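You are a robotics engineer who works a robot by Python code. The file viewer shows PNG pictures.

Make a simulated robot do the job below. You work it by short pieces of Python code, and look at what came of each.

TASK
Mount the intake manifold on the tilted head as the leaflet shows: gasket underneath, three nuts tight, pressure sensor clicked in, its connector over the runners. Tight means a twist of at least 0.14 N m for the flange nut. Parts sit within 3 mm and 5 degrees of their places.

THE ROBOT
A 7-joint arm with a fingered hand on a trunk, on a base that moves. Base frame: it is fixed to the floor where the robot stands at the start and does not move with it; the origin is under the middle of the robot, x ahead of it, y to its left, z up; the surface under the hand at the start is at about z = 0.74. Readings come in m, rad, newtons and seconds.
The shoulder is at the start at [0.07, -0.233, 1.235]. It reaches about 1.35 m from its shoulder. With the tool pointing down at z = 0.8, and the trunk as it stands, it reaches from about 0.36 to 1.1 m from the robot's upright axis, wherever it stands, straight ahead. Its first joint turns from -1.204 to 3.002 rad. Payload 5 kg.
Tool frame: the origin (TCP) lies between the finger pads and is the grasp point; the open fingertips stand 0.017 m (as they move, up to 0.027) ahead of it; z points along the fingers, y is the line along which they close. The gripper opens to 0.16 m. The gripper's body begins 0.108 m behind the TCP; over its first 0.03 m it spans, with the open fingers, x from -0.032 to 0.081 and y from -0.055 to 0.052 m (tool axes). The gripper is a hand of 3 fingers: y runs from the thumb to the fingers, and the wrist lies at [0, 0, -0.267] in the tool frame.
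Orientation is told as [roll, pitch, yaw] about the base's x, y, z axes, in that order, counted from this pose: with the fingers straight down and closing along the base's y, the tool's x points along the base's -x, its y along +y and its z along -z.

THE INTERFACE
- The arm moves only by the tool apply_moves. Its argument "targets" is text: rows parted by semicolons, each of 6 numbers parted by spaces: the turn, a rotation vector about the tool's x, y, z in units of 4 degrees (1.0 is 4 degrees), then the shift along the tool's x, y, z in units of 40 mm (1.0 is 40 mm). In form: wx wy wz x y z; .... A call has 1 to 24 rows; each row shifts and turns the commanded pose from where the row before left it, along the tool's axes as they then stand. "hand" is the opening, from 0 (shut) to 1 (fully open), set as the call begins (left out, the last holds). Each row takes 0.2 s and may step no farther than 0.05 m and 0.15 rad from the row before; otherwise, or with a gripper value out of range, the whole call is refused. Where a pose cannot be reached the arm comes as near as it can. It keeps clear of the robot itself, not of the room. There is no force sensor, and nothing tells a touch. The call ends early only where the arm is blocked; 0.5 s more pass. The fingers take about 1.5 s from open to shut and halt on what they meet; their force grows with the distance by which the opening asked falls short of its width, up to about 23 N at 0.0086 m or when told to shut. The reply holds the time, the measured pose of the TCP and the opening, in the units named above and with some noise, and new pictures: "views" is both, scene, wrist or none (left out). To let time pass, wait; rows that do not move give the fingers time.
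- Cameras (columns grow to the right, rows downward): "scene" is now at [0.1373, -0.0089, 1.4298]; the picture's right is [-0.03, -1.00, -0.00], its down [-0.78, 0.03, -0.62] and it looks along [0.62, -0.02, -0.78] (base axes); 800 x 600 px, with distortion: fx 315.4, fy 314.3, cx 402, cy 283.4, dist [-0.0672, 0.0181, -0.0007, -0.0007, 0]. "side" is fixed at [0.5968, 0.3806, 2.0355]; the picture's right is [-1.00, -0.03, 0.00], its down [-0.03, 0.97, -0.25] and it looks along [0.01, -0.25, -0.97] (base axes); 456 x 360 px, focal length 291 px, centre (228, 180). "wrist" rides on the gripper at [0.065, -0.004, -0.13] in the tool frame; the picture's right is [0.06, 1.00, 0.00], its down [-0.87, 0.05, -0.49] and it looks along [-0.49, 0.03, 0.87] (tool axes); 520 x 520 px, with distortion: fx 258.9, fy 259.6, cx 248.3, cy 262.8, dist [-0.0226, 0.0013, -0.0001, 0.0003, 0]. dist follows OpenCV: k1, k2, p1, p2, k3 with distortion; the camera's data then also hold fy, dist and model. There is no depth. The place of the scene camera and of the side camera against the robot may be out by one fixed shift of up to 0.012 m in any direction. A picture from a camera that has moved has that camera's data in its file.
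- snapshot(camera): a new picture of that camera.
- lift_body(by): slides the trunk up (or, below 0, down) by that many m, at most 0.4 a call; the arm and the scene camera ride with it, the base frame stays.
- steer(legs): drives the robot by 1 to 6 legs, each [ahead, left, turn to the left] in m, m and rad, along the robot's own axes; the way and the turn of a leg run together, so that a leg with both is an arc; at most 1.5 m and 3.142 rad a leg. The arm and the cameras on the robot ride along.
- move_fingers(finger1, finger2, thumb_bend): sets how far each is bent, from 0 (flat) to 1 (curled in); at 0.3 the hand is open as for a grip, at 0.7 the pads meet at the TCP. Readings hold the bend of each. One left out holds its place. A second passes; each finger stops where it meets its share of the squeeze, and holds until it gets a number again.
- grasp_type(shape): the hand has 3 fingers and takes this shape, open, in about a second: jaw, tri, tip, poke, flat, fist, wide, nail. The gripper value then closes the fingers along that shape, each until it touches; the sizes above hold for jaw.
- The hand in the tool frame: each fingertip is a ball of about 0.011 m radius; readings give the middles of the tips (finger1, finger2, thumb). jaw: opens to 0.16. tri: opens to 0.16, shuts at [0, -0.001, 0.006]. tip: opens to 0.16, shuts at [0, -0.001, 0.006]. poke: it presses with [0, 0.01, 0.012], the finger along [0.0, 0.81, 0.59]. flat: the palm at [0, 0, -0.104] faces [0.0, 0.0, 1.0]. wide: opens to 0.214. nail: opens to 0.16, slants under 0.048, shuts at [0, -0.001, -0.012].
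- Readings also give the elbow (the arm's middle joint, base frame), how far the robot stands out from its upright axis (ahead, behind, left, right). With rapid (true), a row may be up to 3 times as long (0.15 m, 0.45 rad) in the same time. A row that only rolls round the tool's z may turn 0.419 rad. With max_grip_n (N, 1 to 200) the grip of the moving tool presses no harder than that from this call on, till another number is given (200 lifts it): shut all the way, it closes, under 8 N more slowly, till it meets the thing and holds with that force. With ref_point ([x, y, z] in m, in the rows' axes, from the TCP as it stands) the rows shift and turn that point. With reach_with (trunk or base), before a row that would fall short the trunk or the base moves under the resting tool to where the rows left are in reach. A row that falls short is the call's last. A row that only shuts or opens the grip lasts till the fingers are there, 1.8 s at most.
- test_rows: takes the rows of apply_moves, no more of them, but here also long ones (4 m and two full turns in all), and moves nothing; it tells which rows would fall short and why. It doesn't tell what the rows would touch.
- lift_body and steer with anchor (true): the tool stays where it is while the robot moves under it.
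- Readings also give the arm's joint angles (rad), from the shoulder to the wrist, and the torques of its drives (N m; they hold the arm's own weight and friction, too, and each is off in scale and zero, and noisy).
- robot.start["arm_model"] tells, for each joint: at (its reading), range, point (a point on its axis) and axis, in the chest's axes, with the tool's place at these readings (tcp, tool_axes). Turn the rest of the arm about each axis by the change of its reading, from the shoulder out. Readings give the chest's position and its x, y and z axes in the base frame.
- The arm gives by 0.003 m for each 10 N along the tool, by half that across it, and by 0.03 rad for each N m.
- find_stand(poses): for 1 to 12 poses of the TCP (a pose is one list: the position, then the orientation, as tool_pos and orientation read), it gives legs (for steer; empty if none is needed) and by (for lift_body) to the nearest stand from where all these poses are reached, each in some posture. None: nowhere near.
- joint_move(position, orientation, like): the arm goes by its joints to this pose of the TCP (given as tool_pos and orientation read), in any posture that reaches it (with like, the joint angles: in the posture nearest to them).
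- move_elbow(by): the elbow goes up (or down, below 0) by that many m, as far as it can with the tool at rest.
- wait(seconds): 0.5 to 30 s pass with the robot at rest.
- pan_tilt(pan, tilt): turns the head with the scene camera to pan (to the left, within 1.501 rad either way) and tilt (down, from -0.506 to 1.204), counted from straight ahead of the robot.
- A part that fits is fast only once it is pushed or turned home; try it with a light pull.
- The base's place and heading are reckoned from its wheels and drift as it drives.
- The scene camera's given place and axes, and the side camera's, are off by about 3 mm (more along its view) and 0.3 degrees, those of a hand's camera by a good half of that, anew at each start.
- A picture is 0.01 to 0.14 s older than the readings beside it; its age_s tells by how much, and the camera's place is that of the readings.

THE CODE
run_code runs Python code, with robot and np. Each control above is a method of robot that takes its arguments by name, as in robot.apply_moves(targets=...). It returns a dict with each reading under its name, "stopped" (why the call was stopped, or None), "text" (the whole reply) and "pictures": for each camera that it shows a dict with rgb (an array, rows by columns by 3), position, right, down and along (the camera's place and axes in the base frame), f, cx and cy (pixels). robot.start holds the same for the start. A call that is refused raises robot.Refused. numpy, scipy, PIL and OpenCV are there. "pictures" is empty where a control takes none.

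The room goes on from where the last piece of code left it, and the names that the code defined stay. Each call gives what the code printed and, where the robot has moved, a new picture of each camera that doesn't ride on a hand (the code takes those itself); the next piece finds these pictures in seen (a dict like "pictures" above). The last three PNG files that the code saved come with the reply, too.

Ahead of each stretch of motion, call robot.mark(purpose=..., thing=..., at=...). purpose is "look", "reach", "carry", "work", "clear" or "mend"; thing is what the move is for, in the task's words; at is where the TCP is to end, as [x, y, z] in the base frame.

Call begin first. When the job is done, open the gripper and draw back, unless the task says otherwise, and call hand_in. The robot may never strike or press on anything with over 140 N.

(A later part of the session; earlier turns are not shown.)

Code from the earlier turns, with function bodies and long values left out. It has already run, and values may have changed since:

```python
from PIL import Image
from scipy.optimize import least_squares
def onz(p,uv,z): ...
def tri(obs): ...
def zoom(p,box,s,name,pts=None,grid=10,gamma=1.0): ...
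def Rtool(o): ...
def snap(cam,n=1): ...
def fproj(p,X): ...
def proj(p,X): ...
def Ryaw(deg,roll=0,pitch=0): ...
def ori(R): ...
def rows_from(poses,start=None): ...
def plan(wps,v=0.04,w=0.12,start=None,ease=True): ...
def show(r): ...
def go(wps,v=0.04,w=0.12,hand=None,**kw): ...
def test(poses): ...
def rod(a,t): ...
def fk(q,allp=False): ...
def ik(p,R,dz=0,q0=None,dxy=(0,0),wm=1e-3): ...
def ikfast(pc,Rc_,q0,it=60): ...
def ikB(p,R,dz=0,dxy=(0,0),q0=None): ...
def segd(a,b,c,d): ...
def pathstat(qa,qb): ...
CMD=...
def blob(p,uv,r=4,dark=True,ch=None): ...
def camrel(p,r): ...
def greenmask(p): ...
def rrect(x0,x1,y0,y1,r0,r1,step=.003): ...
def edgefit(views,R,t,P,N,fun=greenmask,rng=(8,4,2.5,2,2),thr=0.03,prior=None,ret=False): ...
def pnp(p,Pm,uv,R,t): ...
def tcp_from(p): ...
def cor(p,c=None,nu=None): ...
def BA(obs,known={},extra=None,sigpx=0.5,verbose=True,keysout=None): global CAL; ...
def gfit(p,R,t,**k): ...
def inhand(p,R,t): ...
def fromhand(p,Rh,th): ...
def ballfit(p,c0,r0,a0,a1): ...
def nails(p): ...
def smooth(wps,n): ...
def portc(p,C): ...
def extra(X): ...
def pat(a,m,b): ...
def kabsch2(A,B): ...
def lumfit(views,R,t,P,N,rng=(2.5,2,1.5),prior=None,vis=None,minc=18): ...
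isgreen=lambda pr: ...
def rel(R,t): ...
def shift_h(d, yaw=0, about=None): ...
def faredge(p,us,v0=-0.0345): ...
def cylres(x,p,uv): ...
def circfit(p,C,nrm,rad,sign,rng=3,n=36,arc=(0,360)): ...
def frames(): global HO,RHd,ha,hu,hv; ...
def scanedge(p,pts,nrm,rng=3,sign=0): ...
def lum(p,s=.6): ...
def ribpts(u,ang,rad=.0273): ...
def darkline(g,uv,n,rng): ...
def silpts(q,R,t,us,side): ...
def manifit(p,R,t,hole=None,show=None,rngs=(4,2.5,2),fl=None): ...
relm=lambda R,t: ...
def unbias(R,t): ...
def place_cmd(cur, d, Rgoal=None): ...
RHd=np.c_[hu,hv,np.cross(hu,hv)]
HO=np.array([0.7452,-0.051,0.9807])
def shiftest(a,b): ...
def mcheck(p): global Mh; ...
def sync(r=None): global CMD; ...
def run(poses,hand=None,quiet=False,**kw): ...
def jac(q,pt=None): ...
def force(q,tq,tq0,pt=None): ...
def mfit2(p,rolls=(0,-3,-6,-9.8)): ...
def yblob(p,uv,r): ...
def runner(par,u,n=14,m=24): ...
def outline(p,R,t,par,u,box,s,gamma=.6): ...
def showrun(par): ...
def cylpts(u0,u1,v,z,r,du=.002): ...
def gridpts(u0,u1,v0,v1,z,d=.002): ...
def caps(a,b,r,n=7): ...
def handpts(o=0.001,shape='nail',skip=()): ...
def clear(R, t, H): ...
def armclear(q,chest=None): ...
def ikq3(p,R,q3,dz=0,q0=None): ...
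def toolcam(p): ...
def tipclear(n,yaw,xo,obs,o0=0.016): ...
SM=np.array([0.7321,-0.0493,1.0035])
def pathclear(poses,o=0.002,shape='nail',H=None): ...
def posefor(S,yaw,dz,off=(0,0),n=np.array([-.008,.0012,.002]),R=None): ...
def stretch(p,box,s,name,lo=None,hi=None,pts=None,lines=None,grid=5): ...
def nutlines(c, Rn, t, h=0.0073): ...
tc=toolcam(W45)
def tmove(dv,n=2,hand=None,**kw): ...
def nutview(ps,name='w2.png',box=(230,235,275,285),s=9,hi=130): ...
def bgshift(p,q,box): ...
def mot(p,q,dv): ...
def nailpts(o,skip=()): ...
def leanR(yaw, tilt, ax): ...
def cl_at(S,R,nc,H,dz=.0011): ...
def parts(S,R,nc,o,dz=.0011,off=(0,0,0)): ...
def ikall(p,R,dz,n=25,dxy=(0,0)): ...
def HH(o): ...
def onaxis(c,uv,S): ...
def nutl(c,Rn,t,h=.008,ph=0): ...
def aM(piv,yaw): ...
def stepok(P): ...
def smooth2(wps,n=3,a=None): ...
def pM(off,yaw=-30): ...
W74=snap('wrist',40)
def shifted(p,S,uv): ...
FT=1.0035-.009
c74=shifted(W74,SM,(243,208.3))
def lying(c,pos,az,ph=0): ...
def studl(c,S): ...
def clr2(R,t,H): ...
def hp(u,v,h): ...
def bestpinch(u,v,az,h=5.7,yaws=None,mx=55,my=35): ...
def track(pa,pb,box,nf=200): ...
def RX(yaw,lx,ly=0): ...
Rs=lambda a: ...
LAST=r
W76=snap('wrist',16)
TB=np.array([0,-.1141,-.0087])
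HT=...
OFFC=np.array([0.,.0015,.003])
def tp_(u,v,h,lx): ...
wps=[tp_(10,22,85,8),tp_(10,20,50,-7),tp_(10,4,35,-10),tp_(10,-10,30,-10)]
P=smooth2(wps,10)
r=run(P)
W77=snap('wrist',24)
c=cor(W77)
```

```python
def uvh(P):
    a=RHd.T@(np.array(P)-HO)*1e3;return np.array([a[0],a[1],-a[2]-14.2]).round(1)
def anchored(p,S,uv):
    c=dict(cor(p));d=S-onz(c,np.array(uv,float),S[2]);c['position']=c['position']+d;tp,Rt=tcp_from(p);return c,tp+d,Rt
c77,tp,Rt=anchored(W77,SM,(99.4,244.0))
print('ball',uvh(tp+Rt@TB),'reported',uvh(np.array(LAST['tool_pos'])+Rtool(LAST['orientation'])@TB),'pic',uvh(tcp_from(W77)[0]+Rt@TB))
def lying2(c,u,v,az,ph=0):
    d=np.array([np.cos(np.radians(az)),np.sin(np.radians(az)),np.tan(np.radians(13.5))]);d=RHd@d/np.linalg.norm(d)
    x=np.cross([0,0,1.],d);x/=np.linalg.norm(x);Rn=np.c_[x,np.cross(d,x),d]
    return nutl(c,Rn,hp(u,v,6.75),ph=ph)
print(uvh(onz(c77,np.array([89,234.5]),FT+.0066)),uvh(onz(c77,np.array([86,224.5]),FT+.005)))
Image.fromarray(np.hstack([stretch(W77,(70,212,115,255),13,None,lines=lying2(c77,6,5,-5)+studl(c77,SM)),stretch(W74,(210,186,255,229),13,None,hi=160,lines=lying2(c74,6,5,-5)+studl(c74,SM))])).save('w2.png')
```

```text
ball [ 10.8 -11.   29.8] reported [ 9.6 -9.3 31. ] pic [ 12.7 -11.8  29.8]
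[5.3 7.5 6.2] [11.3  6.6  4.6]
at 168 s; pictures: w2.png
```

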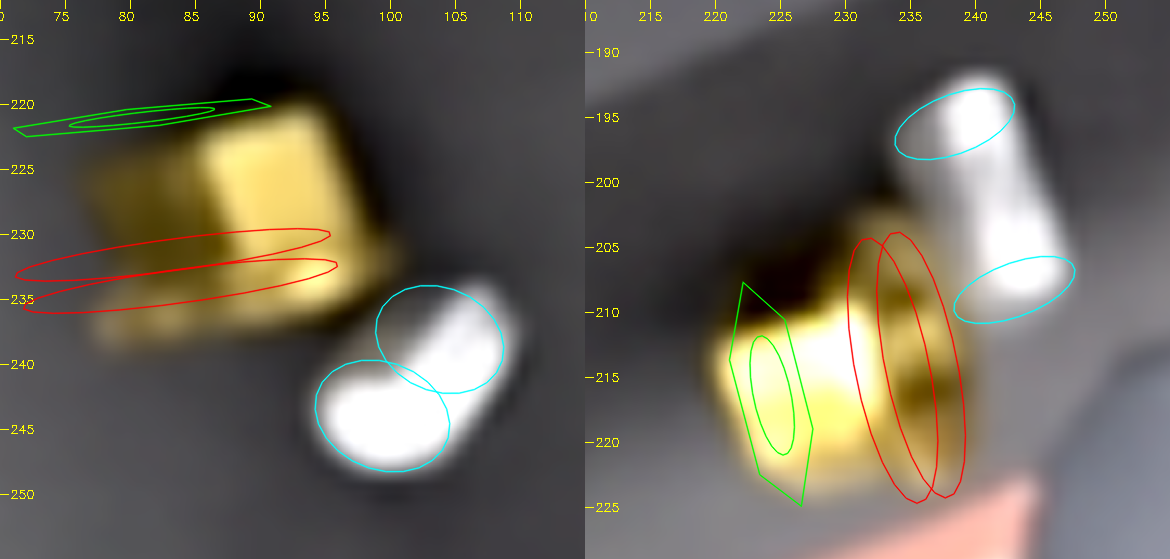

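```python
OFFC=OFFC+RHd@np.array([-.0007,.0006,0])
r=run(smooth2([tp_(9.5,-13,24,-12),tp_(9.5,-13,13.6,-14)],5))
W78=snap('wrist',16)
r=run([tp_(9.5,-10.5,13.6,-14),tp_(9.5,-8,14.3,-14),tp_(9.6,-5.5,15.3,-14),tp_(9.8,-3,16.3,-14),tp_(10,-1,17.1,-14)])
W79=snap('wrist',16)
Image.fromarray(np.hstack([stretch(p,(20,215,110,285),7,None,hi=200,grid=10) for p in(W78,W79)])).save('w2.png')
```

```text
t 169.7 pos [0.644, -0.0488, 1.0288] ori [13.64 -0.17 83.65] w 0.1047 stopped None
  err mm [-0.4 -1.8 -1.9] deg [ 0.13 -0.38  0.1 ] q [1.887, 0.386, -2.129, 1.897, -1.068, 0.375, 0.007]
  tips [[0.0151, 0.0046, -0.0129], [-0.0149, 0.0051, -0.0139], [0.0004, -0.1141, -0.0087]] tq [49.93, -0.65, 17.28, -1.63, 0.08, 0.54, 0.12]
t 171.1 pos [0.6322, -0.0481, 1.0315] ori [13.58 -0.17 83.65] w 0.1047 stopped None
  err mm [-0.3 -2.  -2.7] deg [ 0.12 -0.44  0.1 ] q [1.888, 0.391, -2.121, 1.927, -1.07, 0.367, 0.03]
  tips [[0.0151, 0.0046, -0.0129], [-0.0149, 0.0051, -0.0139], [0.0004, -0.1141, -0.0087]] tq [49.79, 0.9, 17.43, -1.21, 0.05, 0.57, 0.17]
at 171 s; pictures: scene, side, w2.png
```

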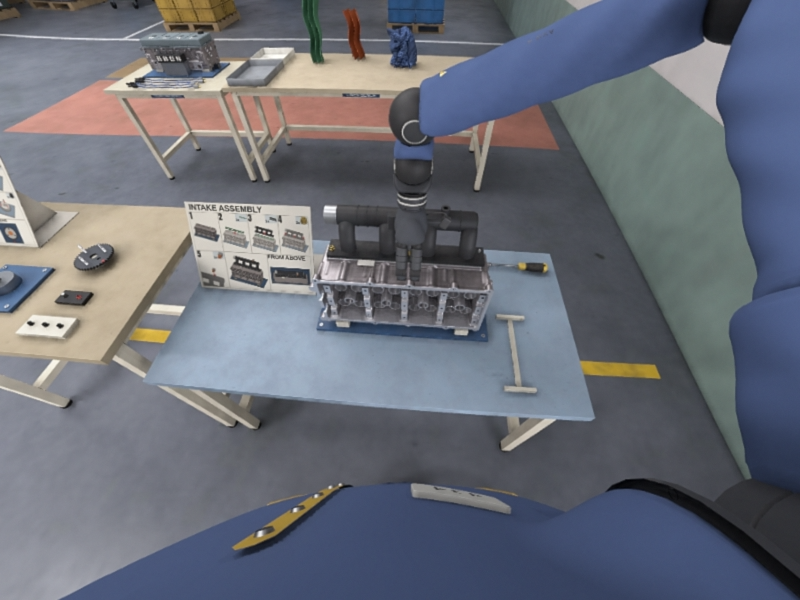

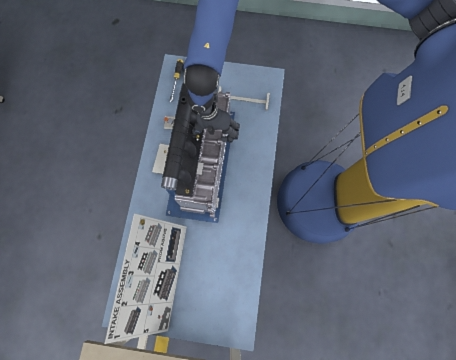

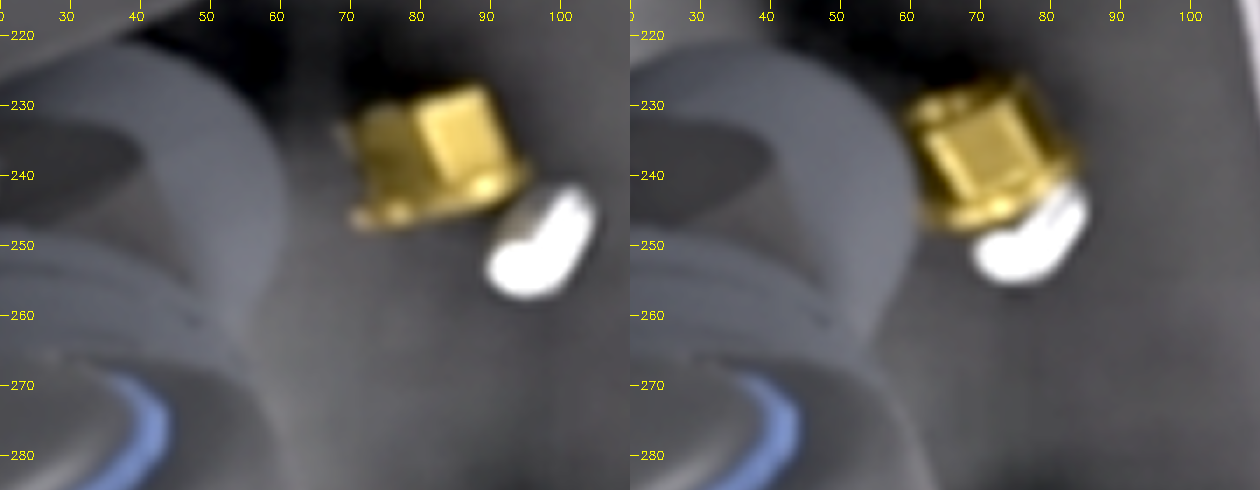

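```python
r=run([tp_(10.2,1.5,17.7,-14),tp_(10.5,4,18.4,-14),tp_(10.8,6.3,19.1,-14),tp_(11,8,19.7,-14)])
W80=snap('wrist',16)
Image.fromarray(np.hstack([stretch(p,(20,205,110,275),7,None,hi=200,grid=10) for p in(W79,W80)])).save('w2.png')
```

```text
t 172.3 pos [0.6247, -0.0468, 1.0337] ori [13.58 -0.17 83.65] w 0.1047 stopped None
  err mm [ 1.3 -0.7 -3.1] deg [ 0.12 -0.44  0.1 ] q [1.895, 0.393, -2.124, 1.948, -1.061, 0.361, 0.047]
  tips [[0.0151, 0.0046, -0.0129], [-0.0149, 0.0051, -0.0139], [0.0004, -0.1141, -0.0087]] tq [49.21, -0.11, 16.91, -1.56, -0.01, 0.67, 0.16]
at 172 s; pictures: scene, side, w2.png
```

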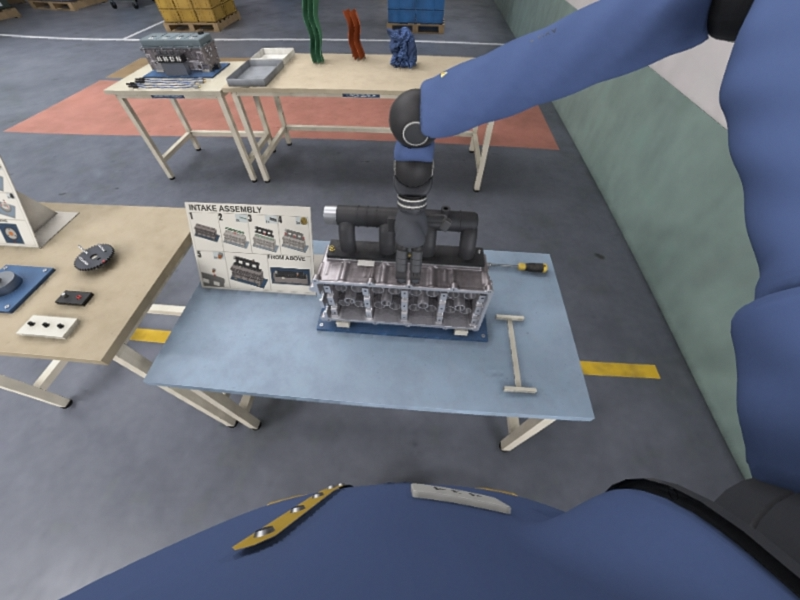

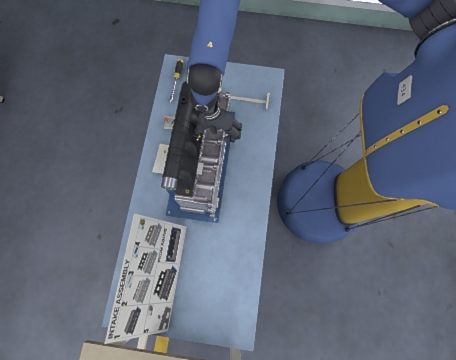

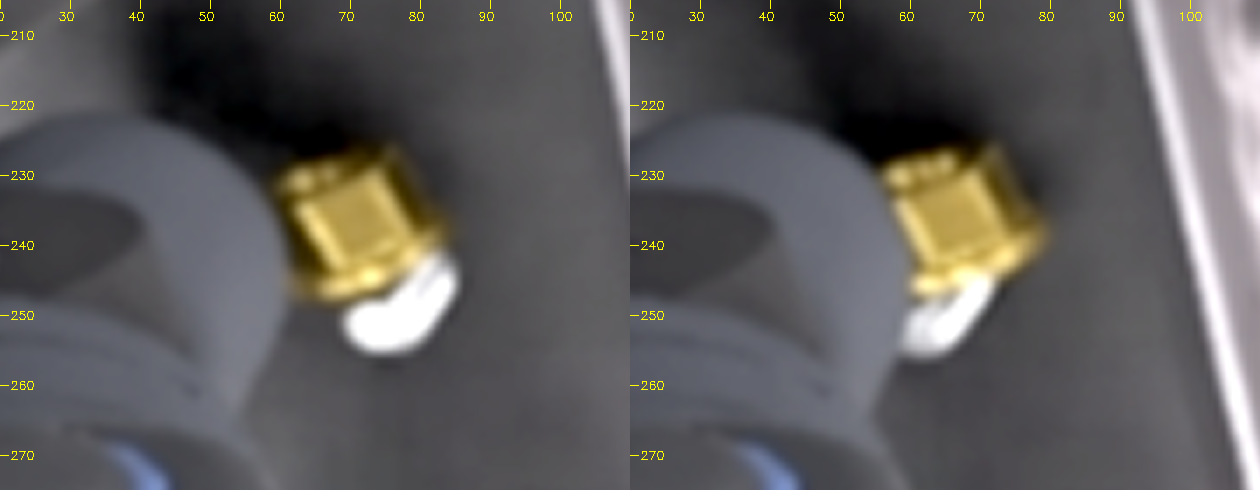

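```python
W80=snap('wrist',40)
c80,tp,Rt=anchored(W80,SM,(61.6,251.3));print('ball',uvh(tp+Rt@TB))
c79,tp9,Rt9=anchored(W79,SM,(74.7,250.8));print('ball',uvh(tp9+Rt9@TB))
def edgel(c):
    return [(proj(c,np.array([hp(u,28.4,0) for u in np.linspace(-30,50,9)])),(255,0,255))]
Image.fromarray(np.hstack([stretch(W79,(55,218,110,260),11,None,lines=lying2(c79,4.8,13,-20,30)+studl(c79,SM)+edgel(c79)),stretch(W80,(48,218,103,260),11,None,lines=lying2(c80,5.2,17.8,-20,30)+studl(c80,SM)+edgel(c80))])).save('w2.png')
```

```text
ball [10.6  6.2 19.6]
ball [ 9.7 -1.6 17.7]
at 172 s; pictures: w2.png
```

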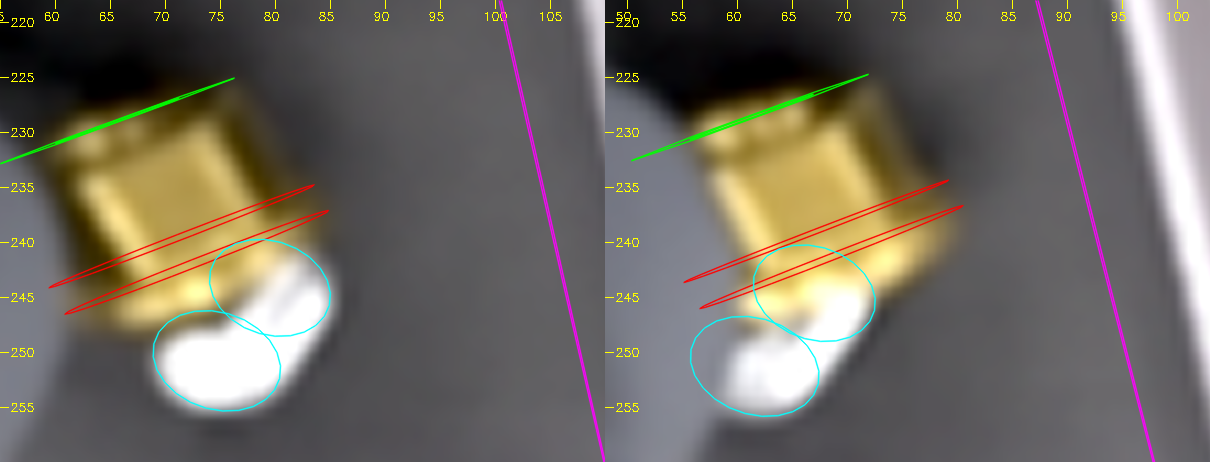

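```python
r=run([tp_(11.2,9.8,19.9,-14),tp_(11.4,11.6,20.1,-14)])
W81=snap('wrist',30)
c81=dict(cor(W81));tp,Rt=tcp_from(W81)
print(bgshift(W80,W81,(85,190,200,320)))
Image.fromarray(np.hstack([stretch(p,(45,215,100,262),11,None) for p in(W80,W81)])).save('w2.png')
```

```text
t 173.0 pos [0.622, -0.0476, 1.0324] ori [13.58 -0.17 83.71] w 0.1047 stopped None
  err mm [ 2.2 -1.5 -4.8] deg [ 0.12 -0.44  0.16] q [1.895, 0.394, -2.122, 1.957, -1.061, 0.358, 0.052]
  tips [[0.0151, 0.0046, -0.0129], [-0.0149, 0.0051, -0.0139], [-0.0001, -0.1136, -0.01]] tq [48.19, 0.24, 17.49, -1.41, 0.19, 0.48, 0.09]
(array([-4.72,  0.74]), 0.996)
at 173 s; pictures: scene, side, w2.png
```

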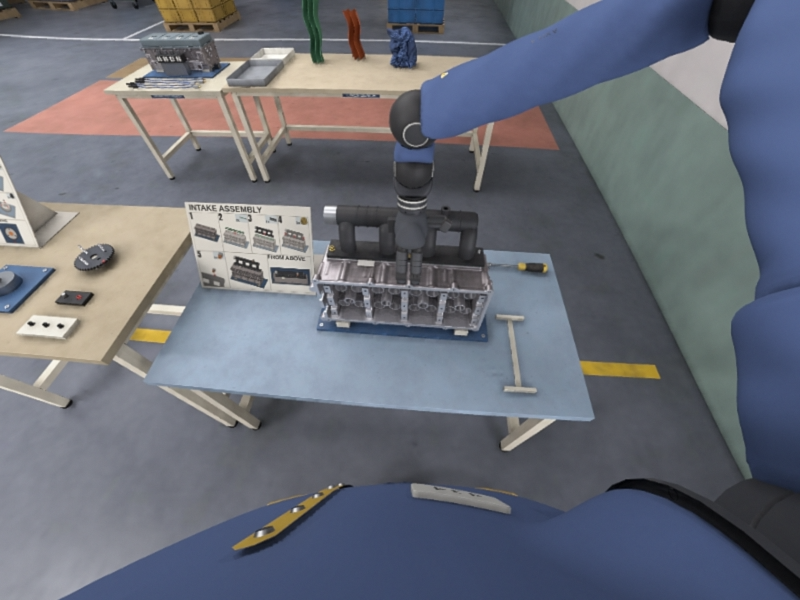

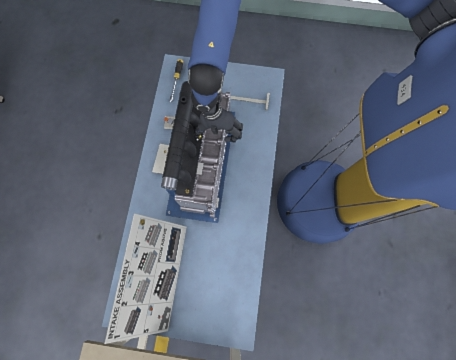

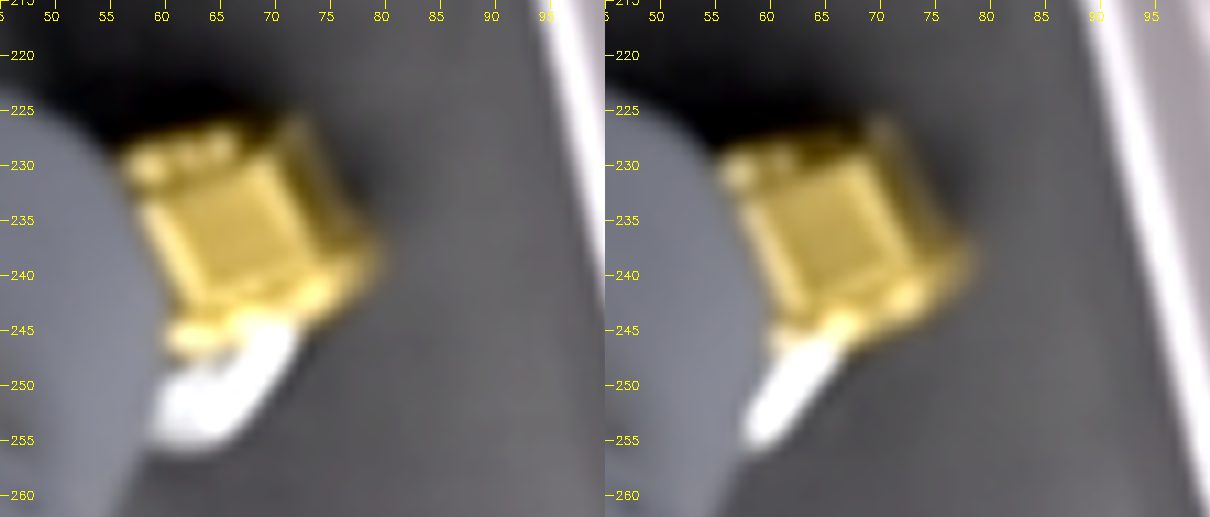

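```python
OFFC=OFFC+RHd@np.array([.0002,.0008,0])
P=smooth2([tp_(13,7.5,22,-14),tp_(20,9.5,21,-14),tp_(24,13.8,18,-14),tp_(24.5,14.3,13.5,-14)],7)
print([round(float(clr2(R,p-OFFC,HT)[0])*1e3,1) for p,R in P])
r=run(P)
W82=snap('wrist',30)
stretch(W82,(20,205,110,285),11,'w2.png',hi=200,grid=10,pts=proj(cor(W82),[SM]))
```

```text
[2.7, 5.0, 3.8, 0.8, -0.1, -0.3, -0.3]
t 174.8 pos [0.6159, -0.0605, 1.028] ori [13.52 -0.17 83.82] w 0.1047 stopped None
  err mm [ 1.1 -1.6 -2.6] deg [ 0.12 -0.49  0.27] q [1.89, 0.415, -2.131, 1.972, -1.059, 0.34, 0.042]
  tips [[0.0151, 0.0046, -0.0129], [-0.0149, 0.0051, -0.0139], [-0.0001, -0.1136, -0.01]] tq [47.87, -1.23, 15.88, -1.47, -0.13, 0.55, 0.2]
at 175 s; pictures: scene, side, w2.png
```

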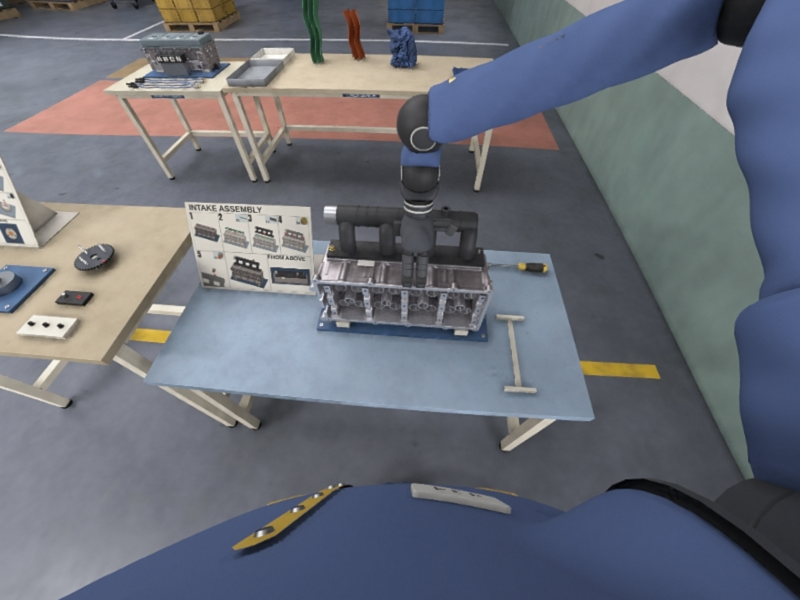

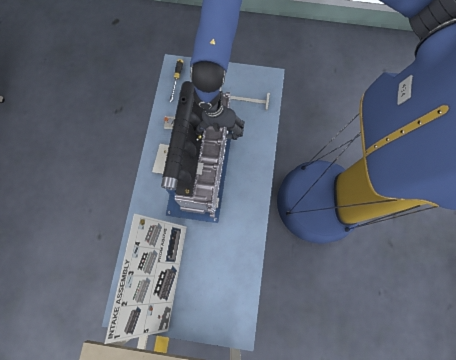

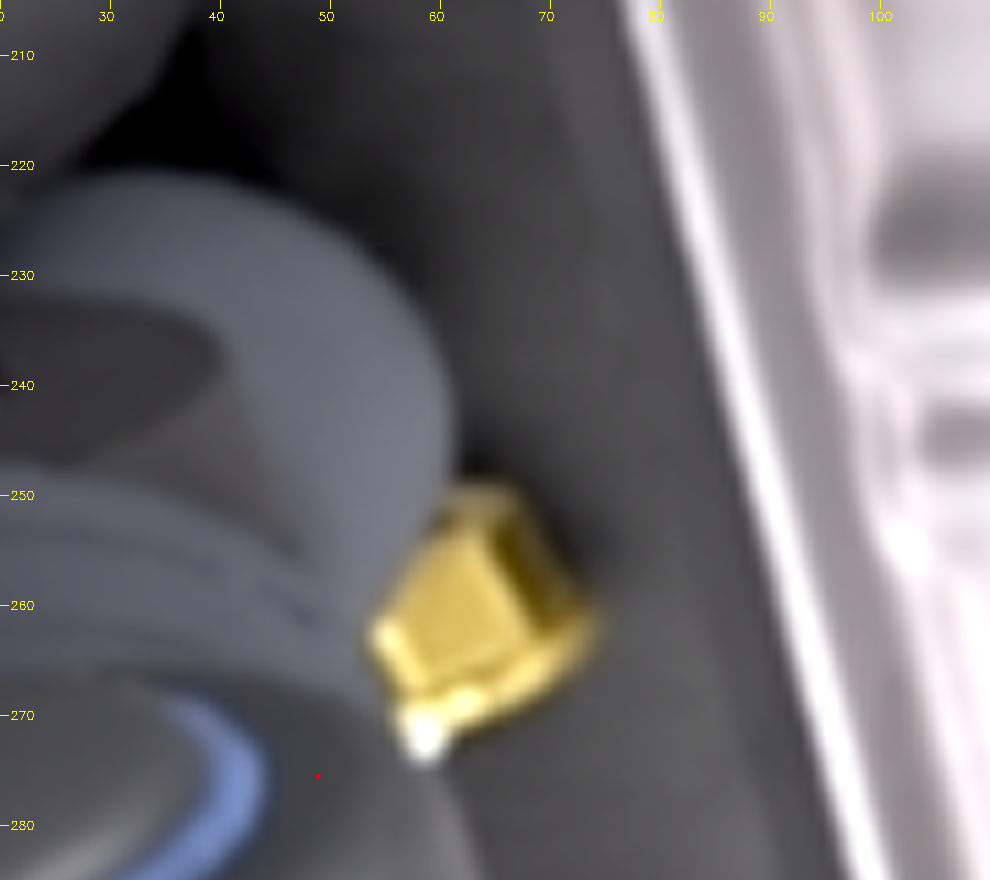

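```python
def camat(p,ball):
    c=dict(cor(p));tp,Rt=tcp_from(p);c['position']=c['position']+hp(*ball)-(tp+Rt@TB);return c
print('pic',uvh(tcp_from(W82)[0]+tcp_from(W82)[1]@TB),'rep',uvh(np.array(LAST['tool_pos'])+Rtool(LAST['orientation'])@TB))
c82=camat(W82,(24.3,13.8,13.5));c81=camat(W81,(11,9.6,19.8))
Image.fromarray(np.hstack([stretch(W81,(45,220,100,262),11,None,lines=lying2(c81,3.7,21,-19,30)+studl(c81,SM)+edgel(c81)),stretch(W82,(40,240,95,282),11,None,lines=lying2(c82,3.7,21,-19,30)+studl(c82,SM)+edgel(c82))])).save('w2.png')
```

```text
pic [23.7 14.7 14.8] rep [23.4 14.4 14.9]
at 175 s; pictures: w2.png
```

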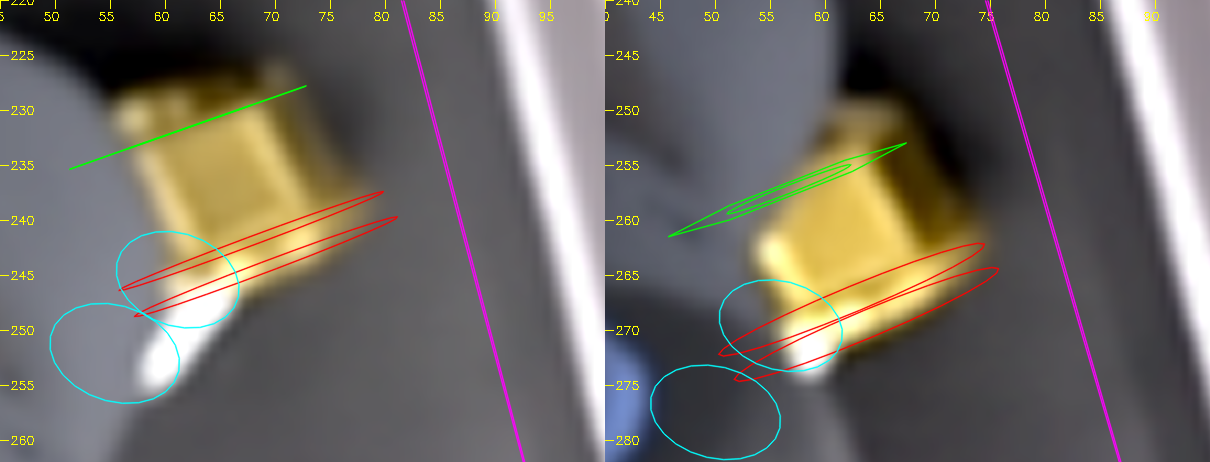

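```python
e=np.array([.945,-.326]);F0=np.array([4.2,20.8])
def sp(s,h): a=F0+e*s;return tp_(a[0],a[1],h,-14)
r=run([sp(20,13.6),sp(18.6,14.7),sp(17.2,16.0),sp(16,17),sp(14.8,17.9)])
W83=snap('wrist',30)
Image.fromarray(np.hstack([stretch(p,(35,235,95,285),10,None,hi=200) for p in(W82,W83)])).save('w2.png')
```

```text
t 176.1 pos [0.6147, -0.0549, 1.0331] ori [13.52 -0.17 83.59] w 0.1047 stopped None
  err mm [ 0.9 -2.5 -1.9] deg [ 0.12 -0.49  0.04] q [1.894, 0.41, -2.122, 1.972, -1.065, 0.349, 0.052]
  tips [[0.0151, 0.0046, -0.0129], [-0.0149, 0.0051, -0.0139], [-0.0001, -0.1136, -0.01]] tq [48.22, -1.13, 16.9, -1.36, 0.05, 0.63, 0.13]
at 176 s; pictures: scene, side, w2.png
```

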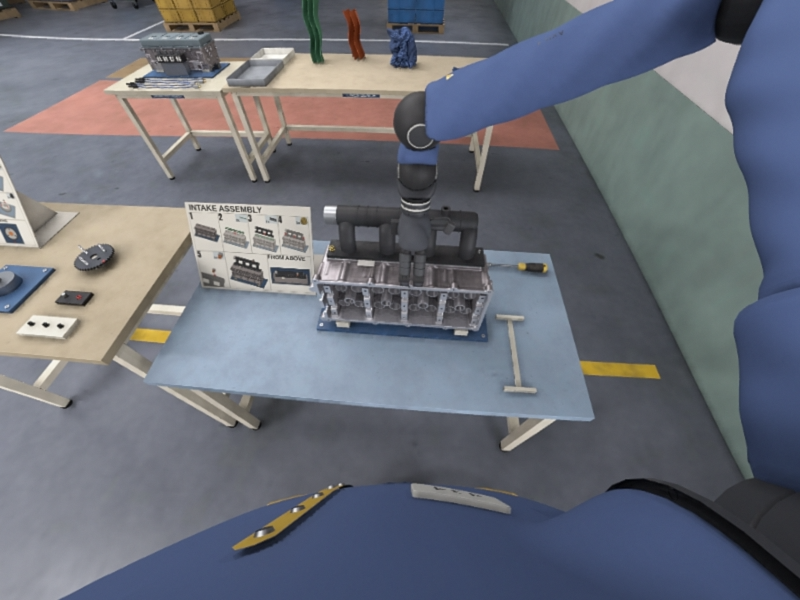

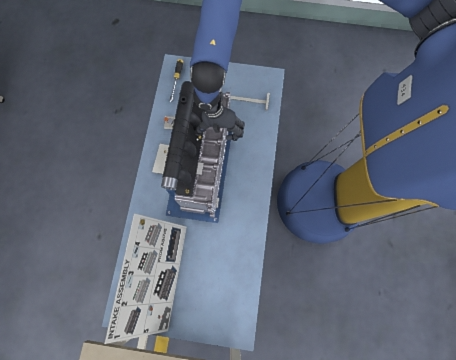

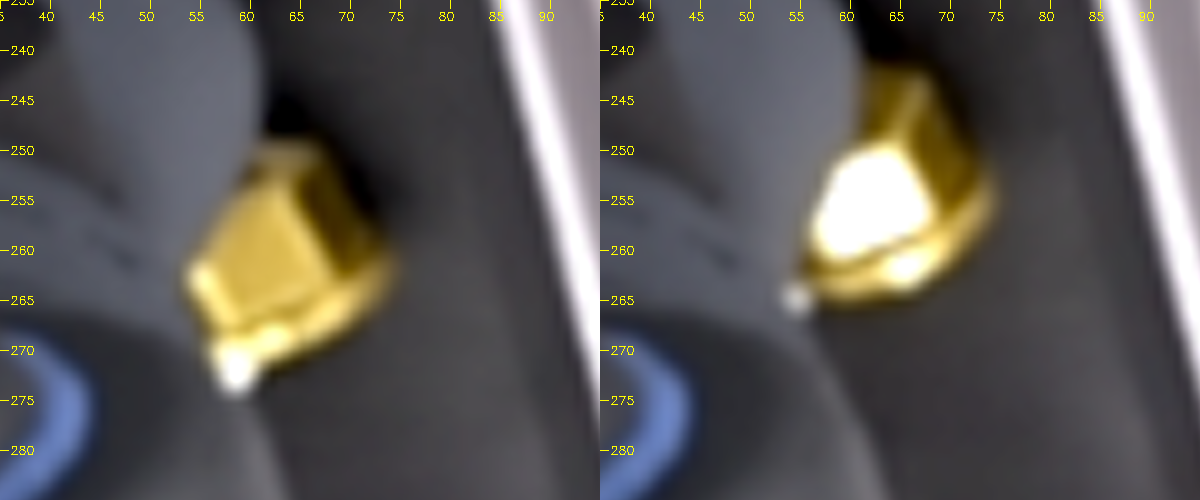

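```python
r=run([sp(13.4,18.8),sp(12,19.5),sp(10.5,20.2),sp(9,20.7),sp(7.5,21.1)])
W84=snap('wrist',30)
Image.fromarray(np.hstack([stretch(p,(35,228,95,285),10,None,hi=200) for p in(W83,W84)])).save('w2.png')
```

```text
t 177.3 pos [0.6125, -0.0472, 1.0354] ori [13.52 -0.17 83.59] w 0.1047 stopped None
  err mm [ 0.2 -1.9 -2.8] deg [ 0.12 -0.49  0.04] q [1.894, 0.401, -2.114, 1.976, -1.066, 0.351, 0.065]
  tips [[0.0151, 0.0046, -0.0129], [-0.0149, 0.0051, -0.0139], [-0.0001, -0.1136, -0.01]] tq [48.29, -0.02, 16.71, -1.17, 0.03, 0.48, 0.04]
at 177 s; pictures: scene, side, w2.png
```

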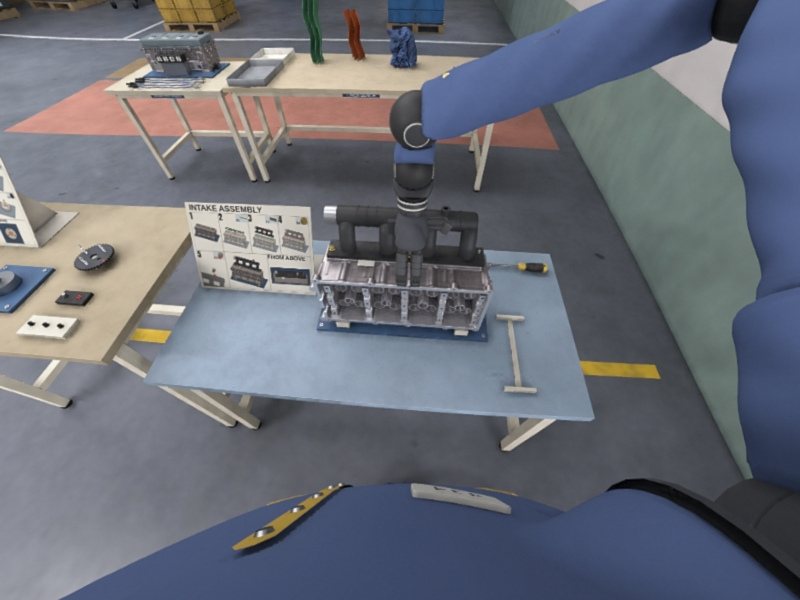

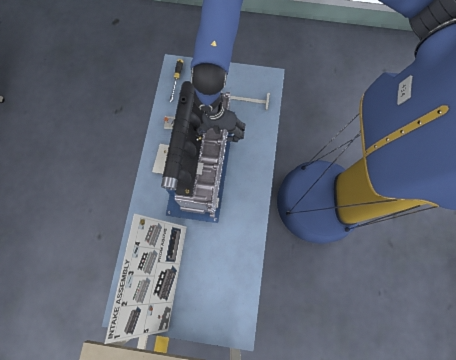

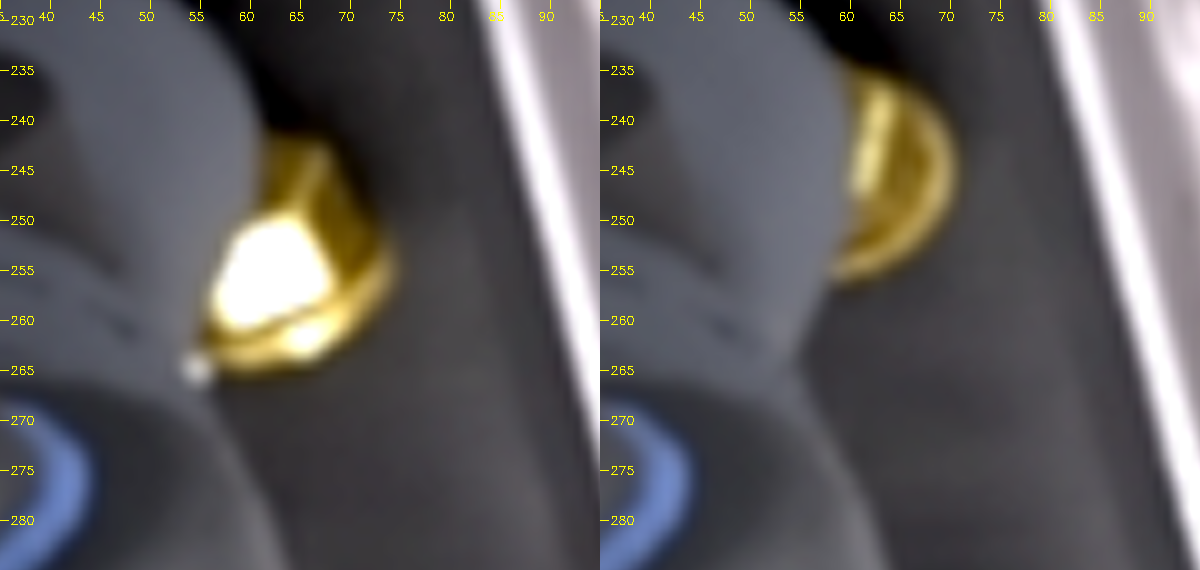

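```python
r=run(smooth2([tp_(11,14,24,-14),tp_(9,1,25,-14)],4))
W85=snap('wrist',30)
stretch(W85,(40,210,115,275),14,'w2.png',hi=200,pts=proj(cor(W85),[SM]))
```

```text
t 178.4 pos [0.6305, -0.0457, 1.0388] ori [13.75 -0.11 83.65] w 0.1047 stopped None
  err mm [ 0.7 -0.7 -3.3] deg [ 0.09 -0.26  0.1 ] q [1.895, 0.393, -2.114, 1.934, -1.075, 0.374, 0.035]
  tips [[0.0151, 0.0046, -0.0129], [-0.0149, 0.0051, -0.0139], [-0.0001, -0.1136, -0.01]] tq [49.5, -0.2, 17.24, -1.81, 0.0, 0.44, 0.13]
at 178 s; pictures: scene, side, w2.png
```

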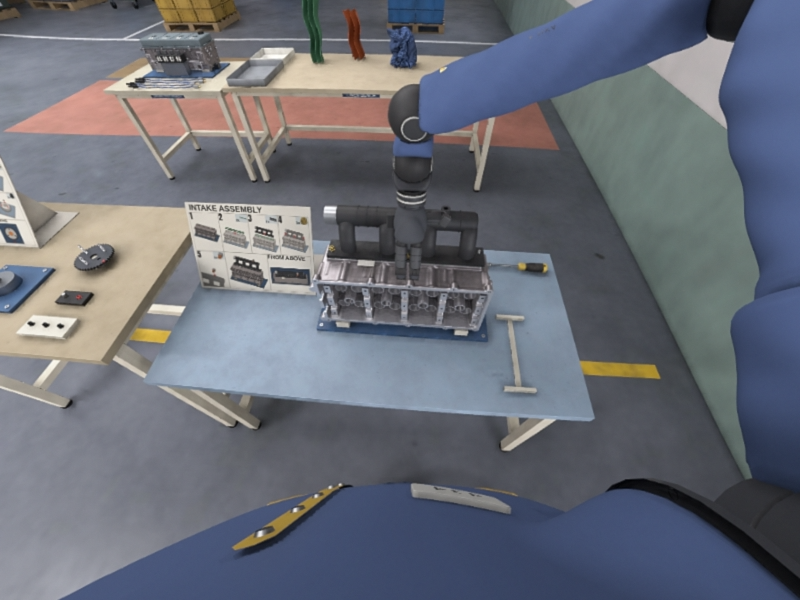

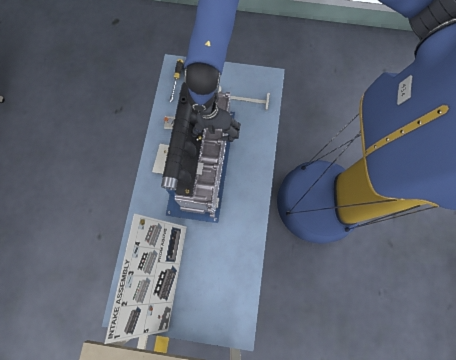

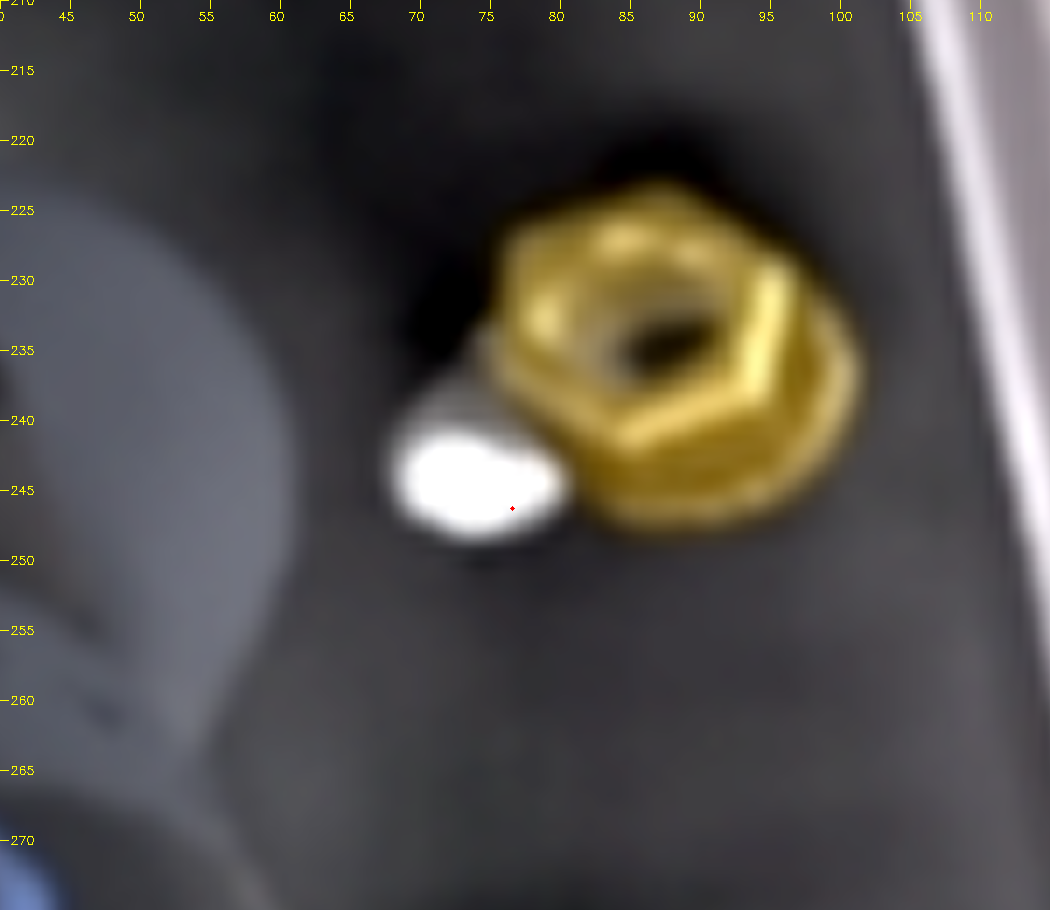

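```python
c85,tp,Rt=anchored(W85,SM,(73.8,244.0));print('ball',uvh(tp+Rt@TB))
def tilted(u,v,tilt,az):
    # base centre height so that the rim touches the flange
    t=np.radians(tilt);a=np.radians(az);d=RHd@np.array([np.sin(t)*np.cos(a),np.sin(t)*np.sin(a),-np.cos(t)])
    x=np.cross(RHd[:,1],d);x/=np.linalg.norm(x);return np.c_[x,np.cross(d,x),d],hp(u,v,6.6*np.sin(t))
def f(x):
    Rn,b=tilted(*x);return np.r_[proj(c85,b+Rn[:,2]*.0006)-[89.2,236.3],proj(c85,b+Rn[:,2]*.008)-[85.5,232.4]]
s=least_squares(f,[0,22,35,0.]);print(s.x.round(1),s.fun.round(2))
Rn,b=tilted(*s.x)
stretch(W85,(60,215,110,255),20,'w2.png',hi=200,lines=nutl(c85,Rn,b,ph=10)+studl(c85,SM)+edgel(c85))
a=np.linspace(0,2*np.pi,37);rim=np.array([uvh(b+Rn@np.array([np.cos(x),np.sin(x),0])*.0066) for x in a]);d=np.hypot(rim[:,0],rim[:,1]-13);print(rim[d.argmin()],d.min(),rim[rim[:,2].argmin()],uvh(b+Rn[:,2]*.008))
```

```text
ball [ 8.8  0.9 25.2]
[ 2.4 21.4 42.1  5.5] [ 0. -0. -0.  0.]
[ 1.  15.2  6.2] 2.4166091947189137 [ 7.2 22.6  0. ] [ 7.8 21.9 10.4]
at 178 s; pictures: w2.png
```

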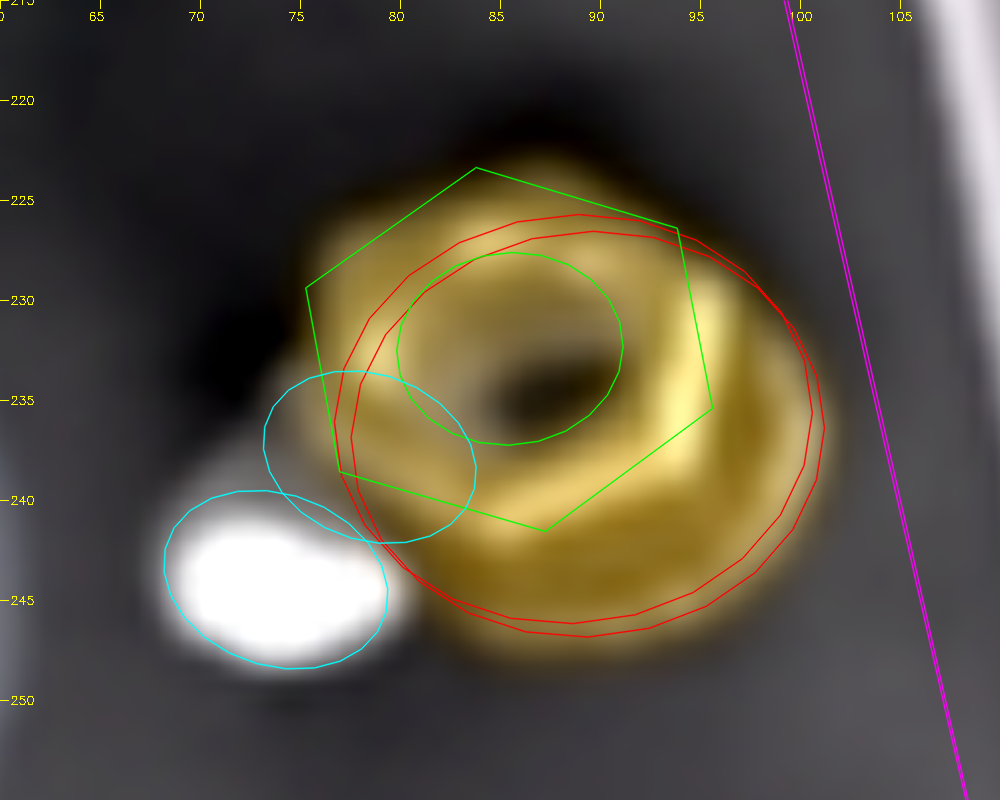

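```python
r=run([tp_(11,1.5,21,-14),tp_(12.2,3,16.5,-14),tp_(12.3,4.5,15,-14),tp_(12.4,6,15,-14),tp_(12.6,7.5,15.2,-14),tp_(12.9,9,15.6,-14)])
W86=snap('wrist',30)
stretch(W86,(40,215,115,280),14,'w2.png',hi=200,pts=proj(cor(W86),[SM]))
```

```text
t 180.1 pos [0.6214, -0.0484, 1.0302] ori [13.69 -0.11 83.65] w 0.1047 stopped None
  err mm [ 0.  -0.4 -2.5] deg [ 0.08 -0.32  0.1 ] q [1.89, 0.396, -2.124, 1.953, -1.061, 0.354, 0.047]
  tips [[0.0151, 0.0046, -0.0129], [-0.0149, 0.0051, -0.0139], [-0.0001, -0.1136, -0.01]] tq [49.17, -0.13, 17.06, -1.42, 0.14, 0.47, 0.12]
at 180 s; pictures: scene, side, w2.png
```

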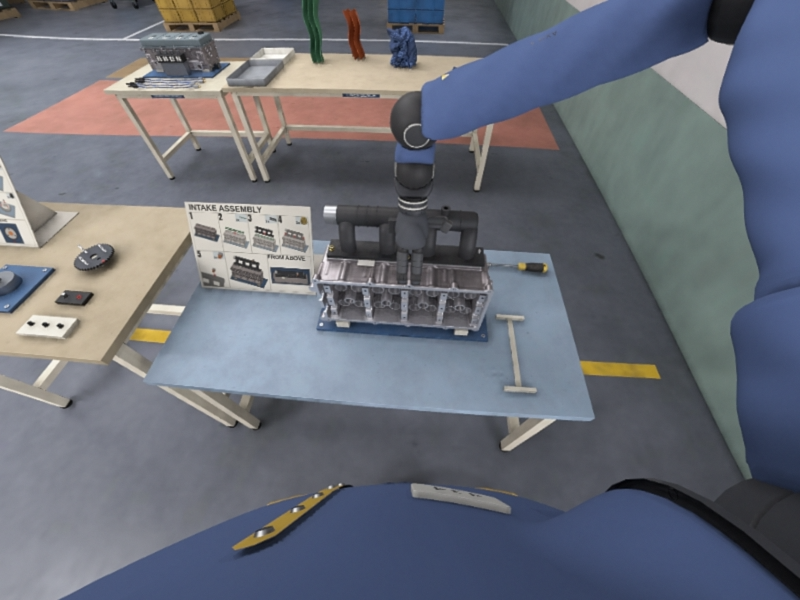

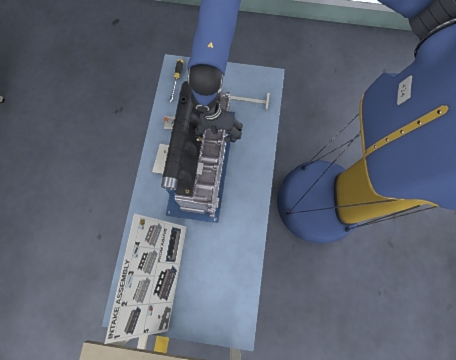

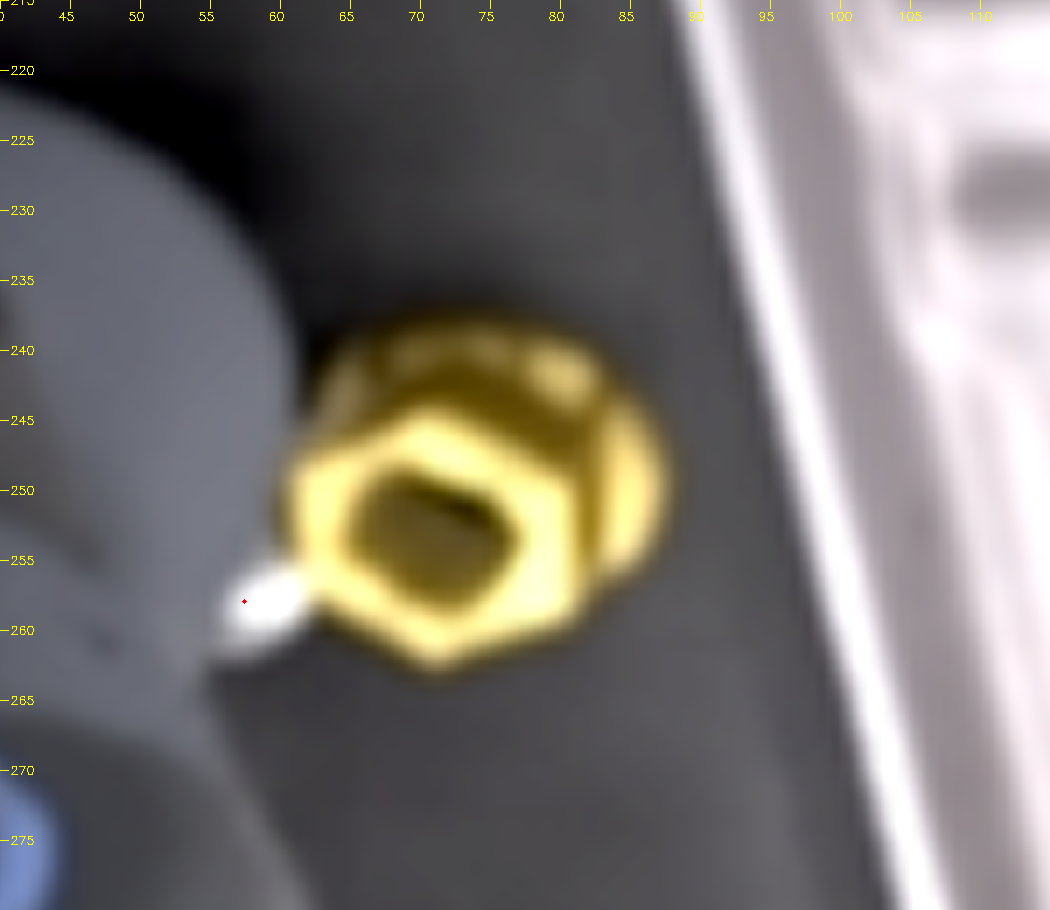

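```python
c86,tp,Rt=anchored(W86,SM,(57.3,257.6));print('ball',uvh(tp+Rt@TB))
cs=np.array([uvh(onz(c86,np.array(u),FT+.008)) for u in((70.8,244.3),(81,249.5),(81,258.5),(71.3,262.5),(61,257),(61,248.5))]);ce=cs.mean(0);print(cs,ce,np.degrees(np.arctan2(cs[:,1]-ce[1],cs[:,0]-ce[0]))%60)
print(uvh(onz(c86,np.array([75.3,248.2]),FT+.001)))
print([uvh(onz(c86,np.array(u),FT)) for u in((93,255),(96.5,275))],[uvh(onz(c86,np.array(u),FT-.012)) for u in((96,250),(103.5,285))])
stretch(W86,(55,225,115,290),15,'w2.png',lo=20,hi=90,lines=edgel(c86)+studl(c86,SM))
```

```text
ball [13.1  8.1 16.7]
[[ 7.4 21.9  7.6]
 [ 3.8 26.4  7.6]
 [-2.2 25.   7.6]
 [-4.5 19.2  7.6]
 [-0.5 14.7  7.6]
 [ 5.  16.2  7.6]] [ 1.5    20.5667  7.6   ] [12.7343  8.4814  9.8479 12.8318 11.1753  8.7131]
[ 1.5 20.8  0.6]
[array([-4.3, 29.2, -0.4]), array([-19.2,  28.1,  -0.4])] [array([ -6.8,  27.6, -12.4]), array([-35.2,  26.6, -12.4])]
at 180 s; pictures: w2.png
```

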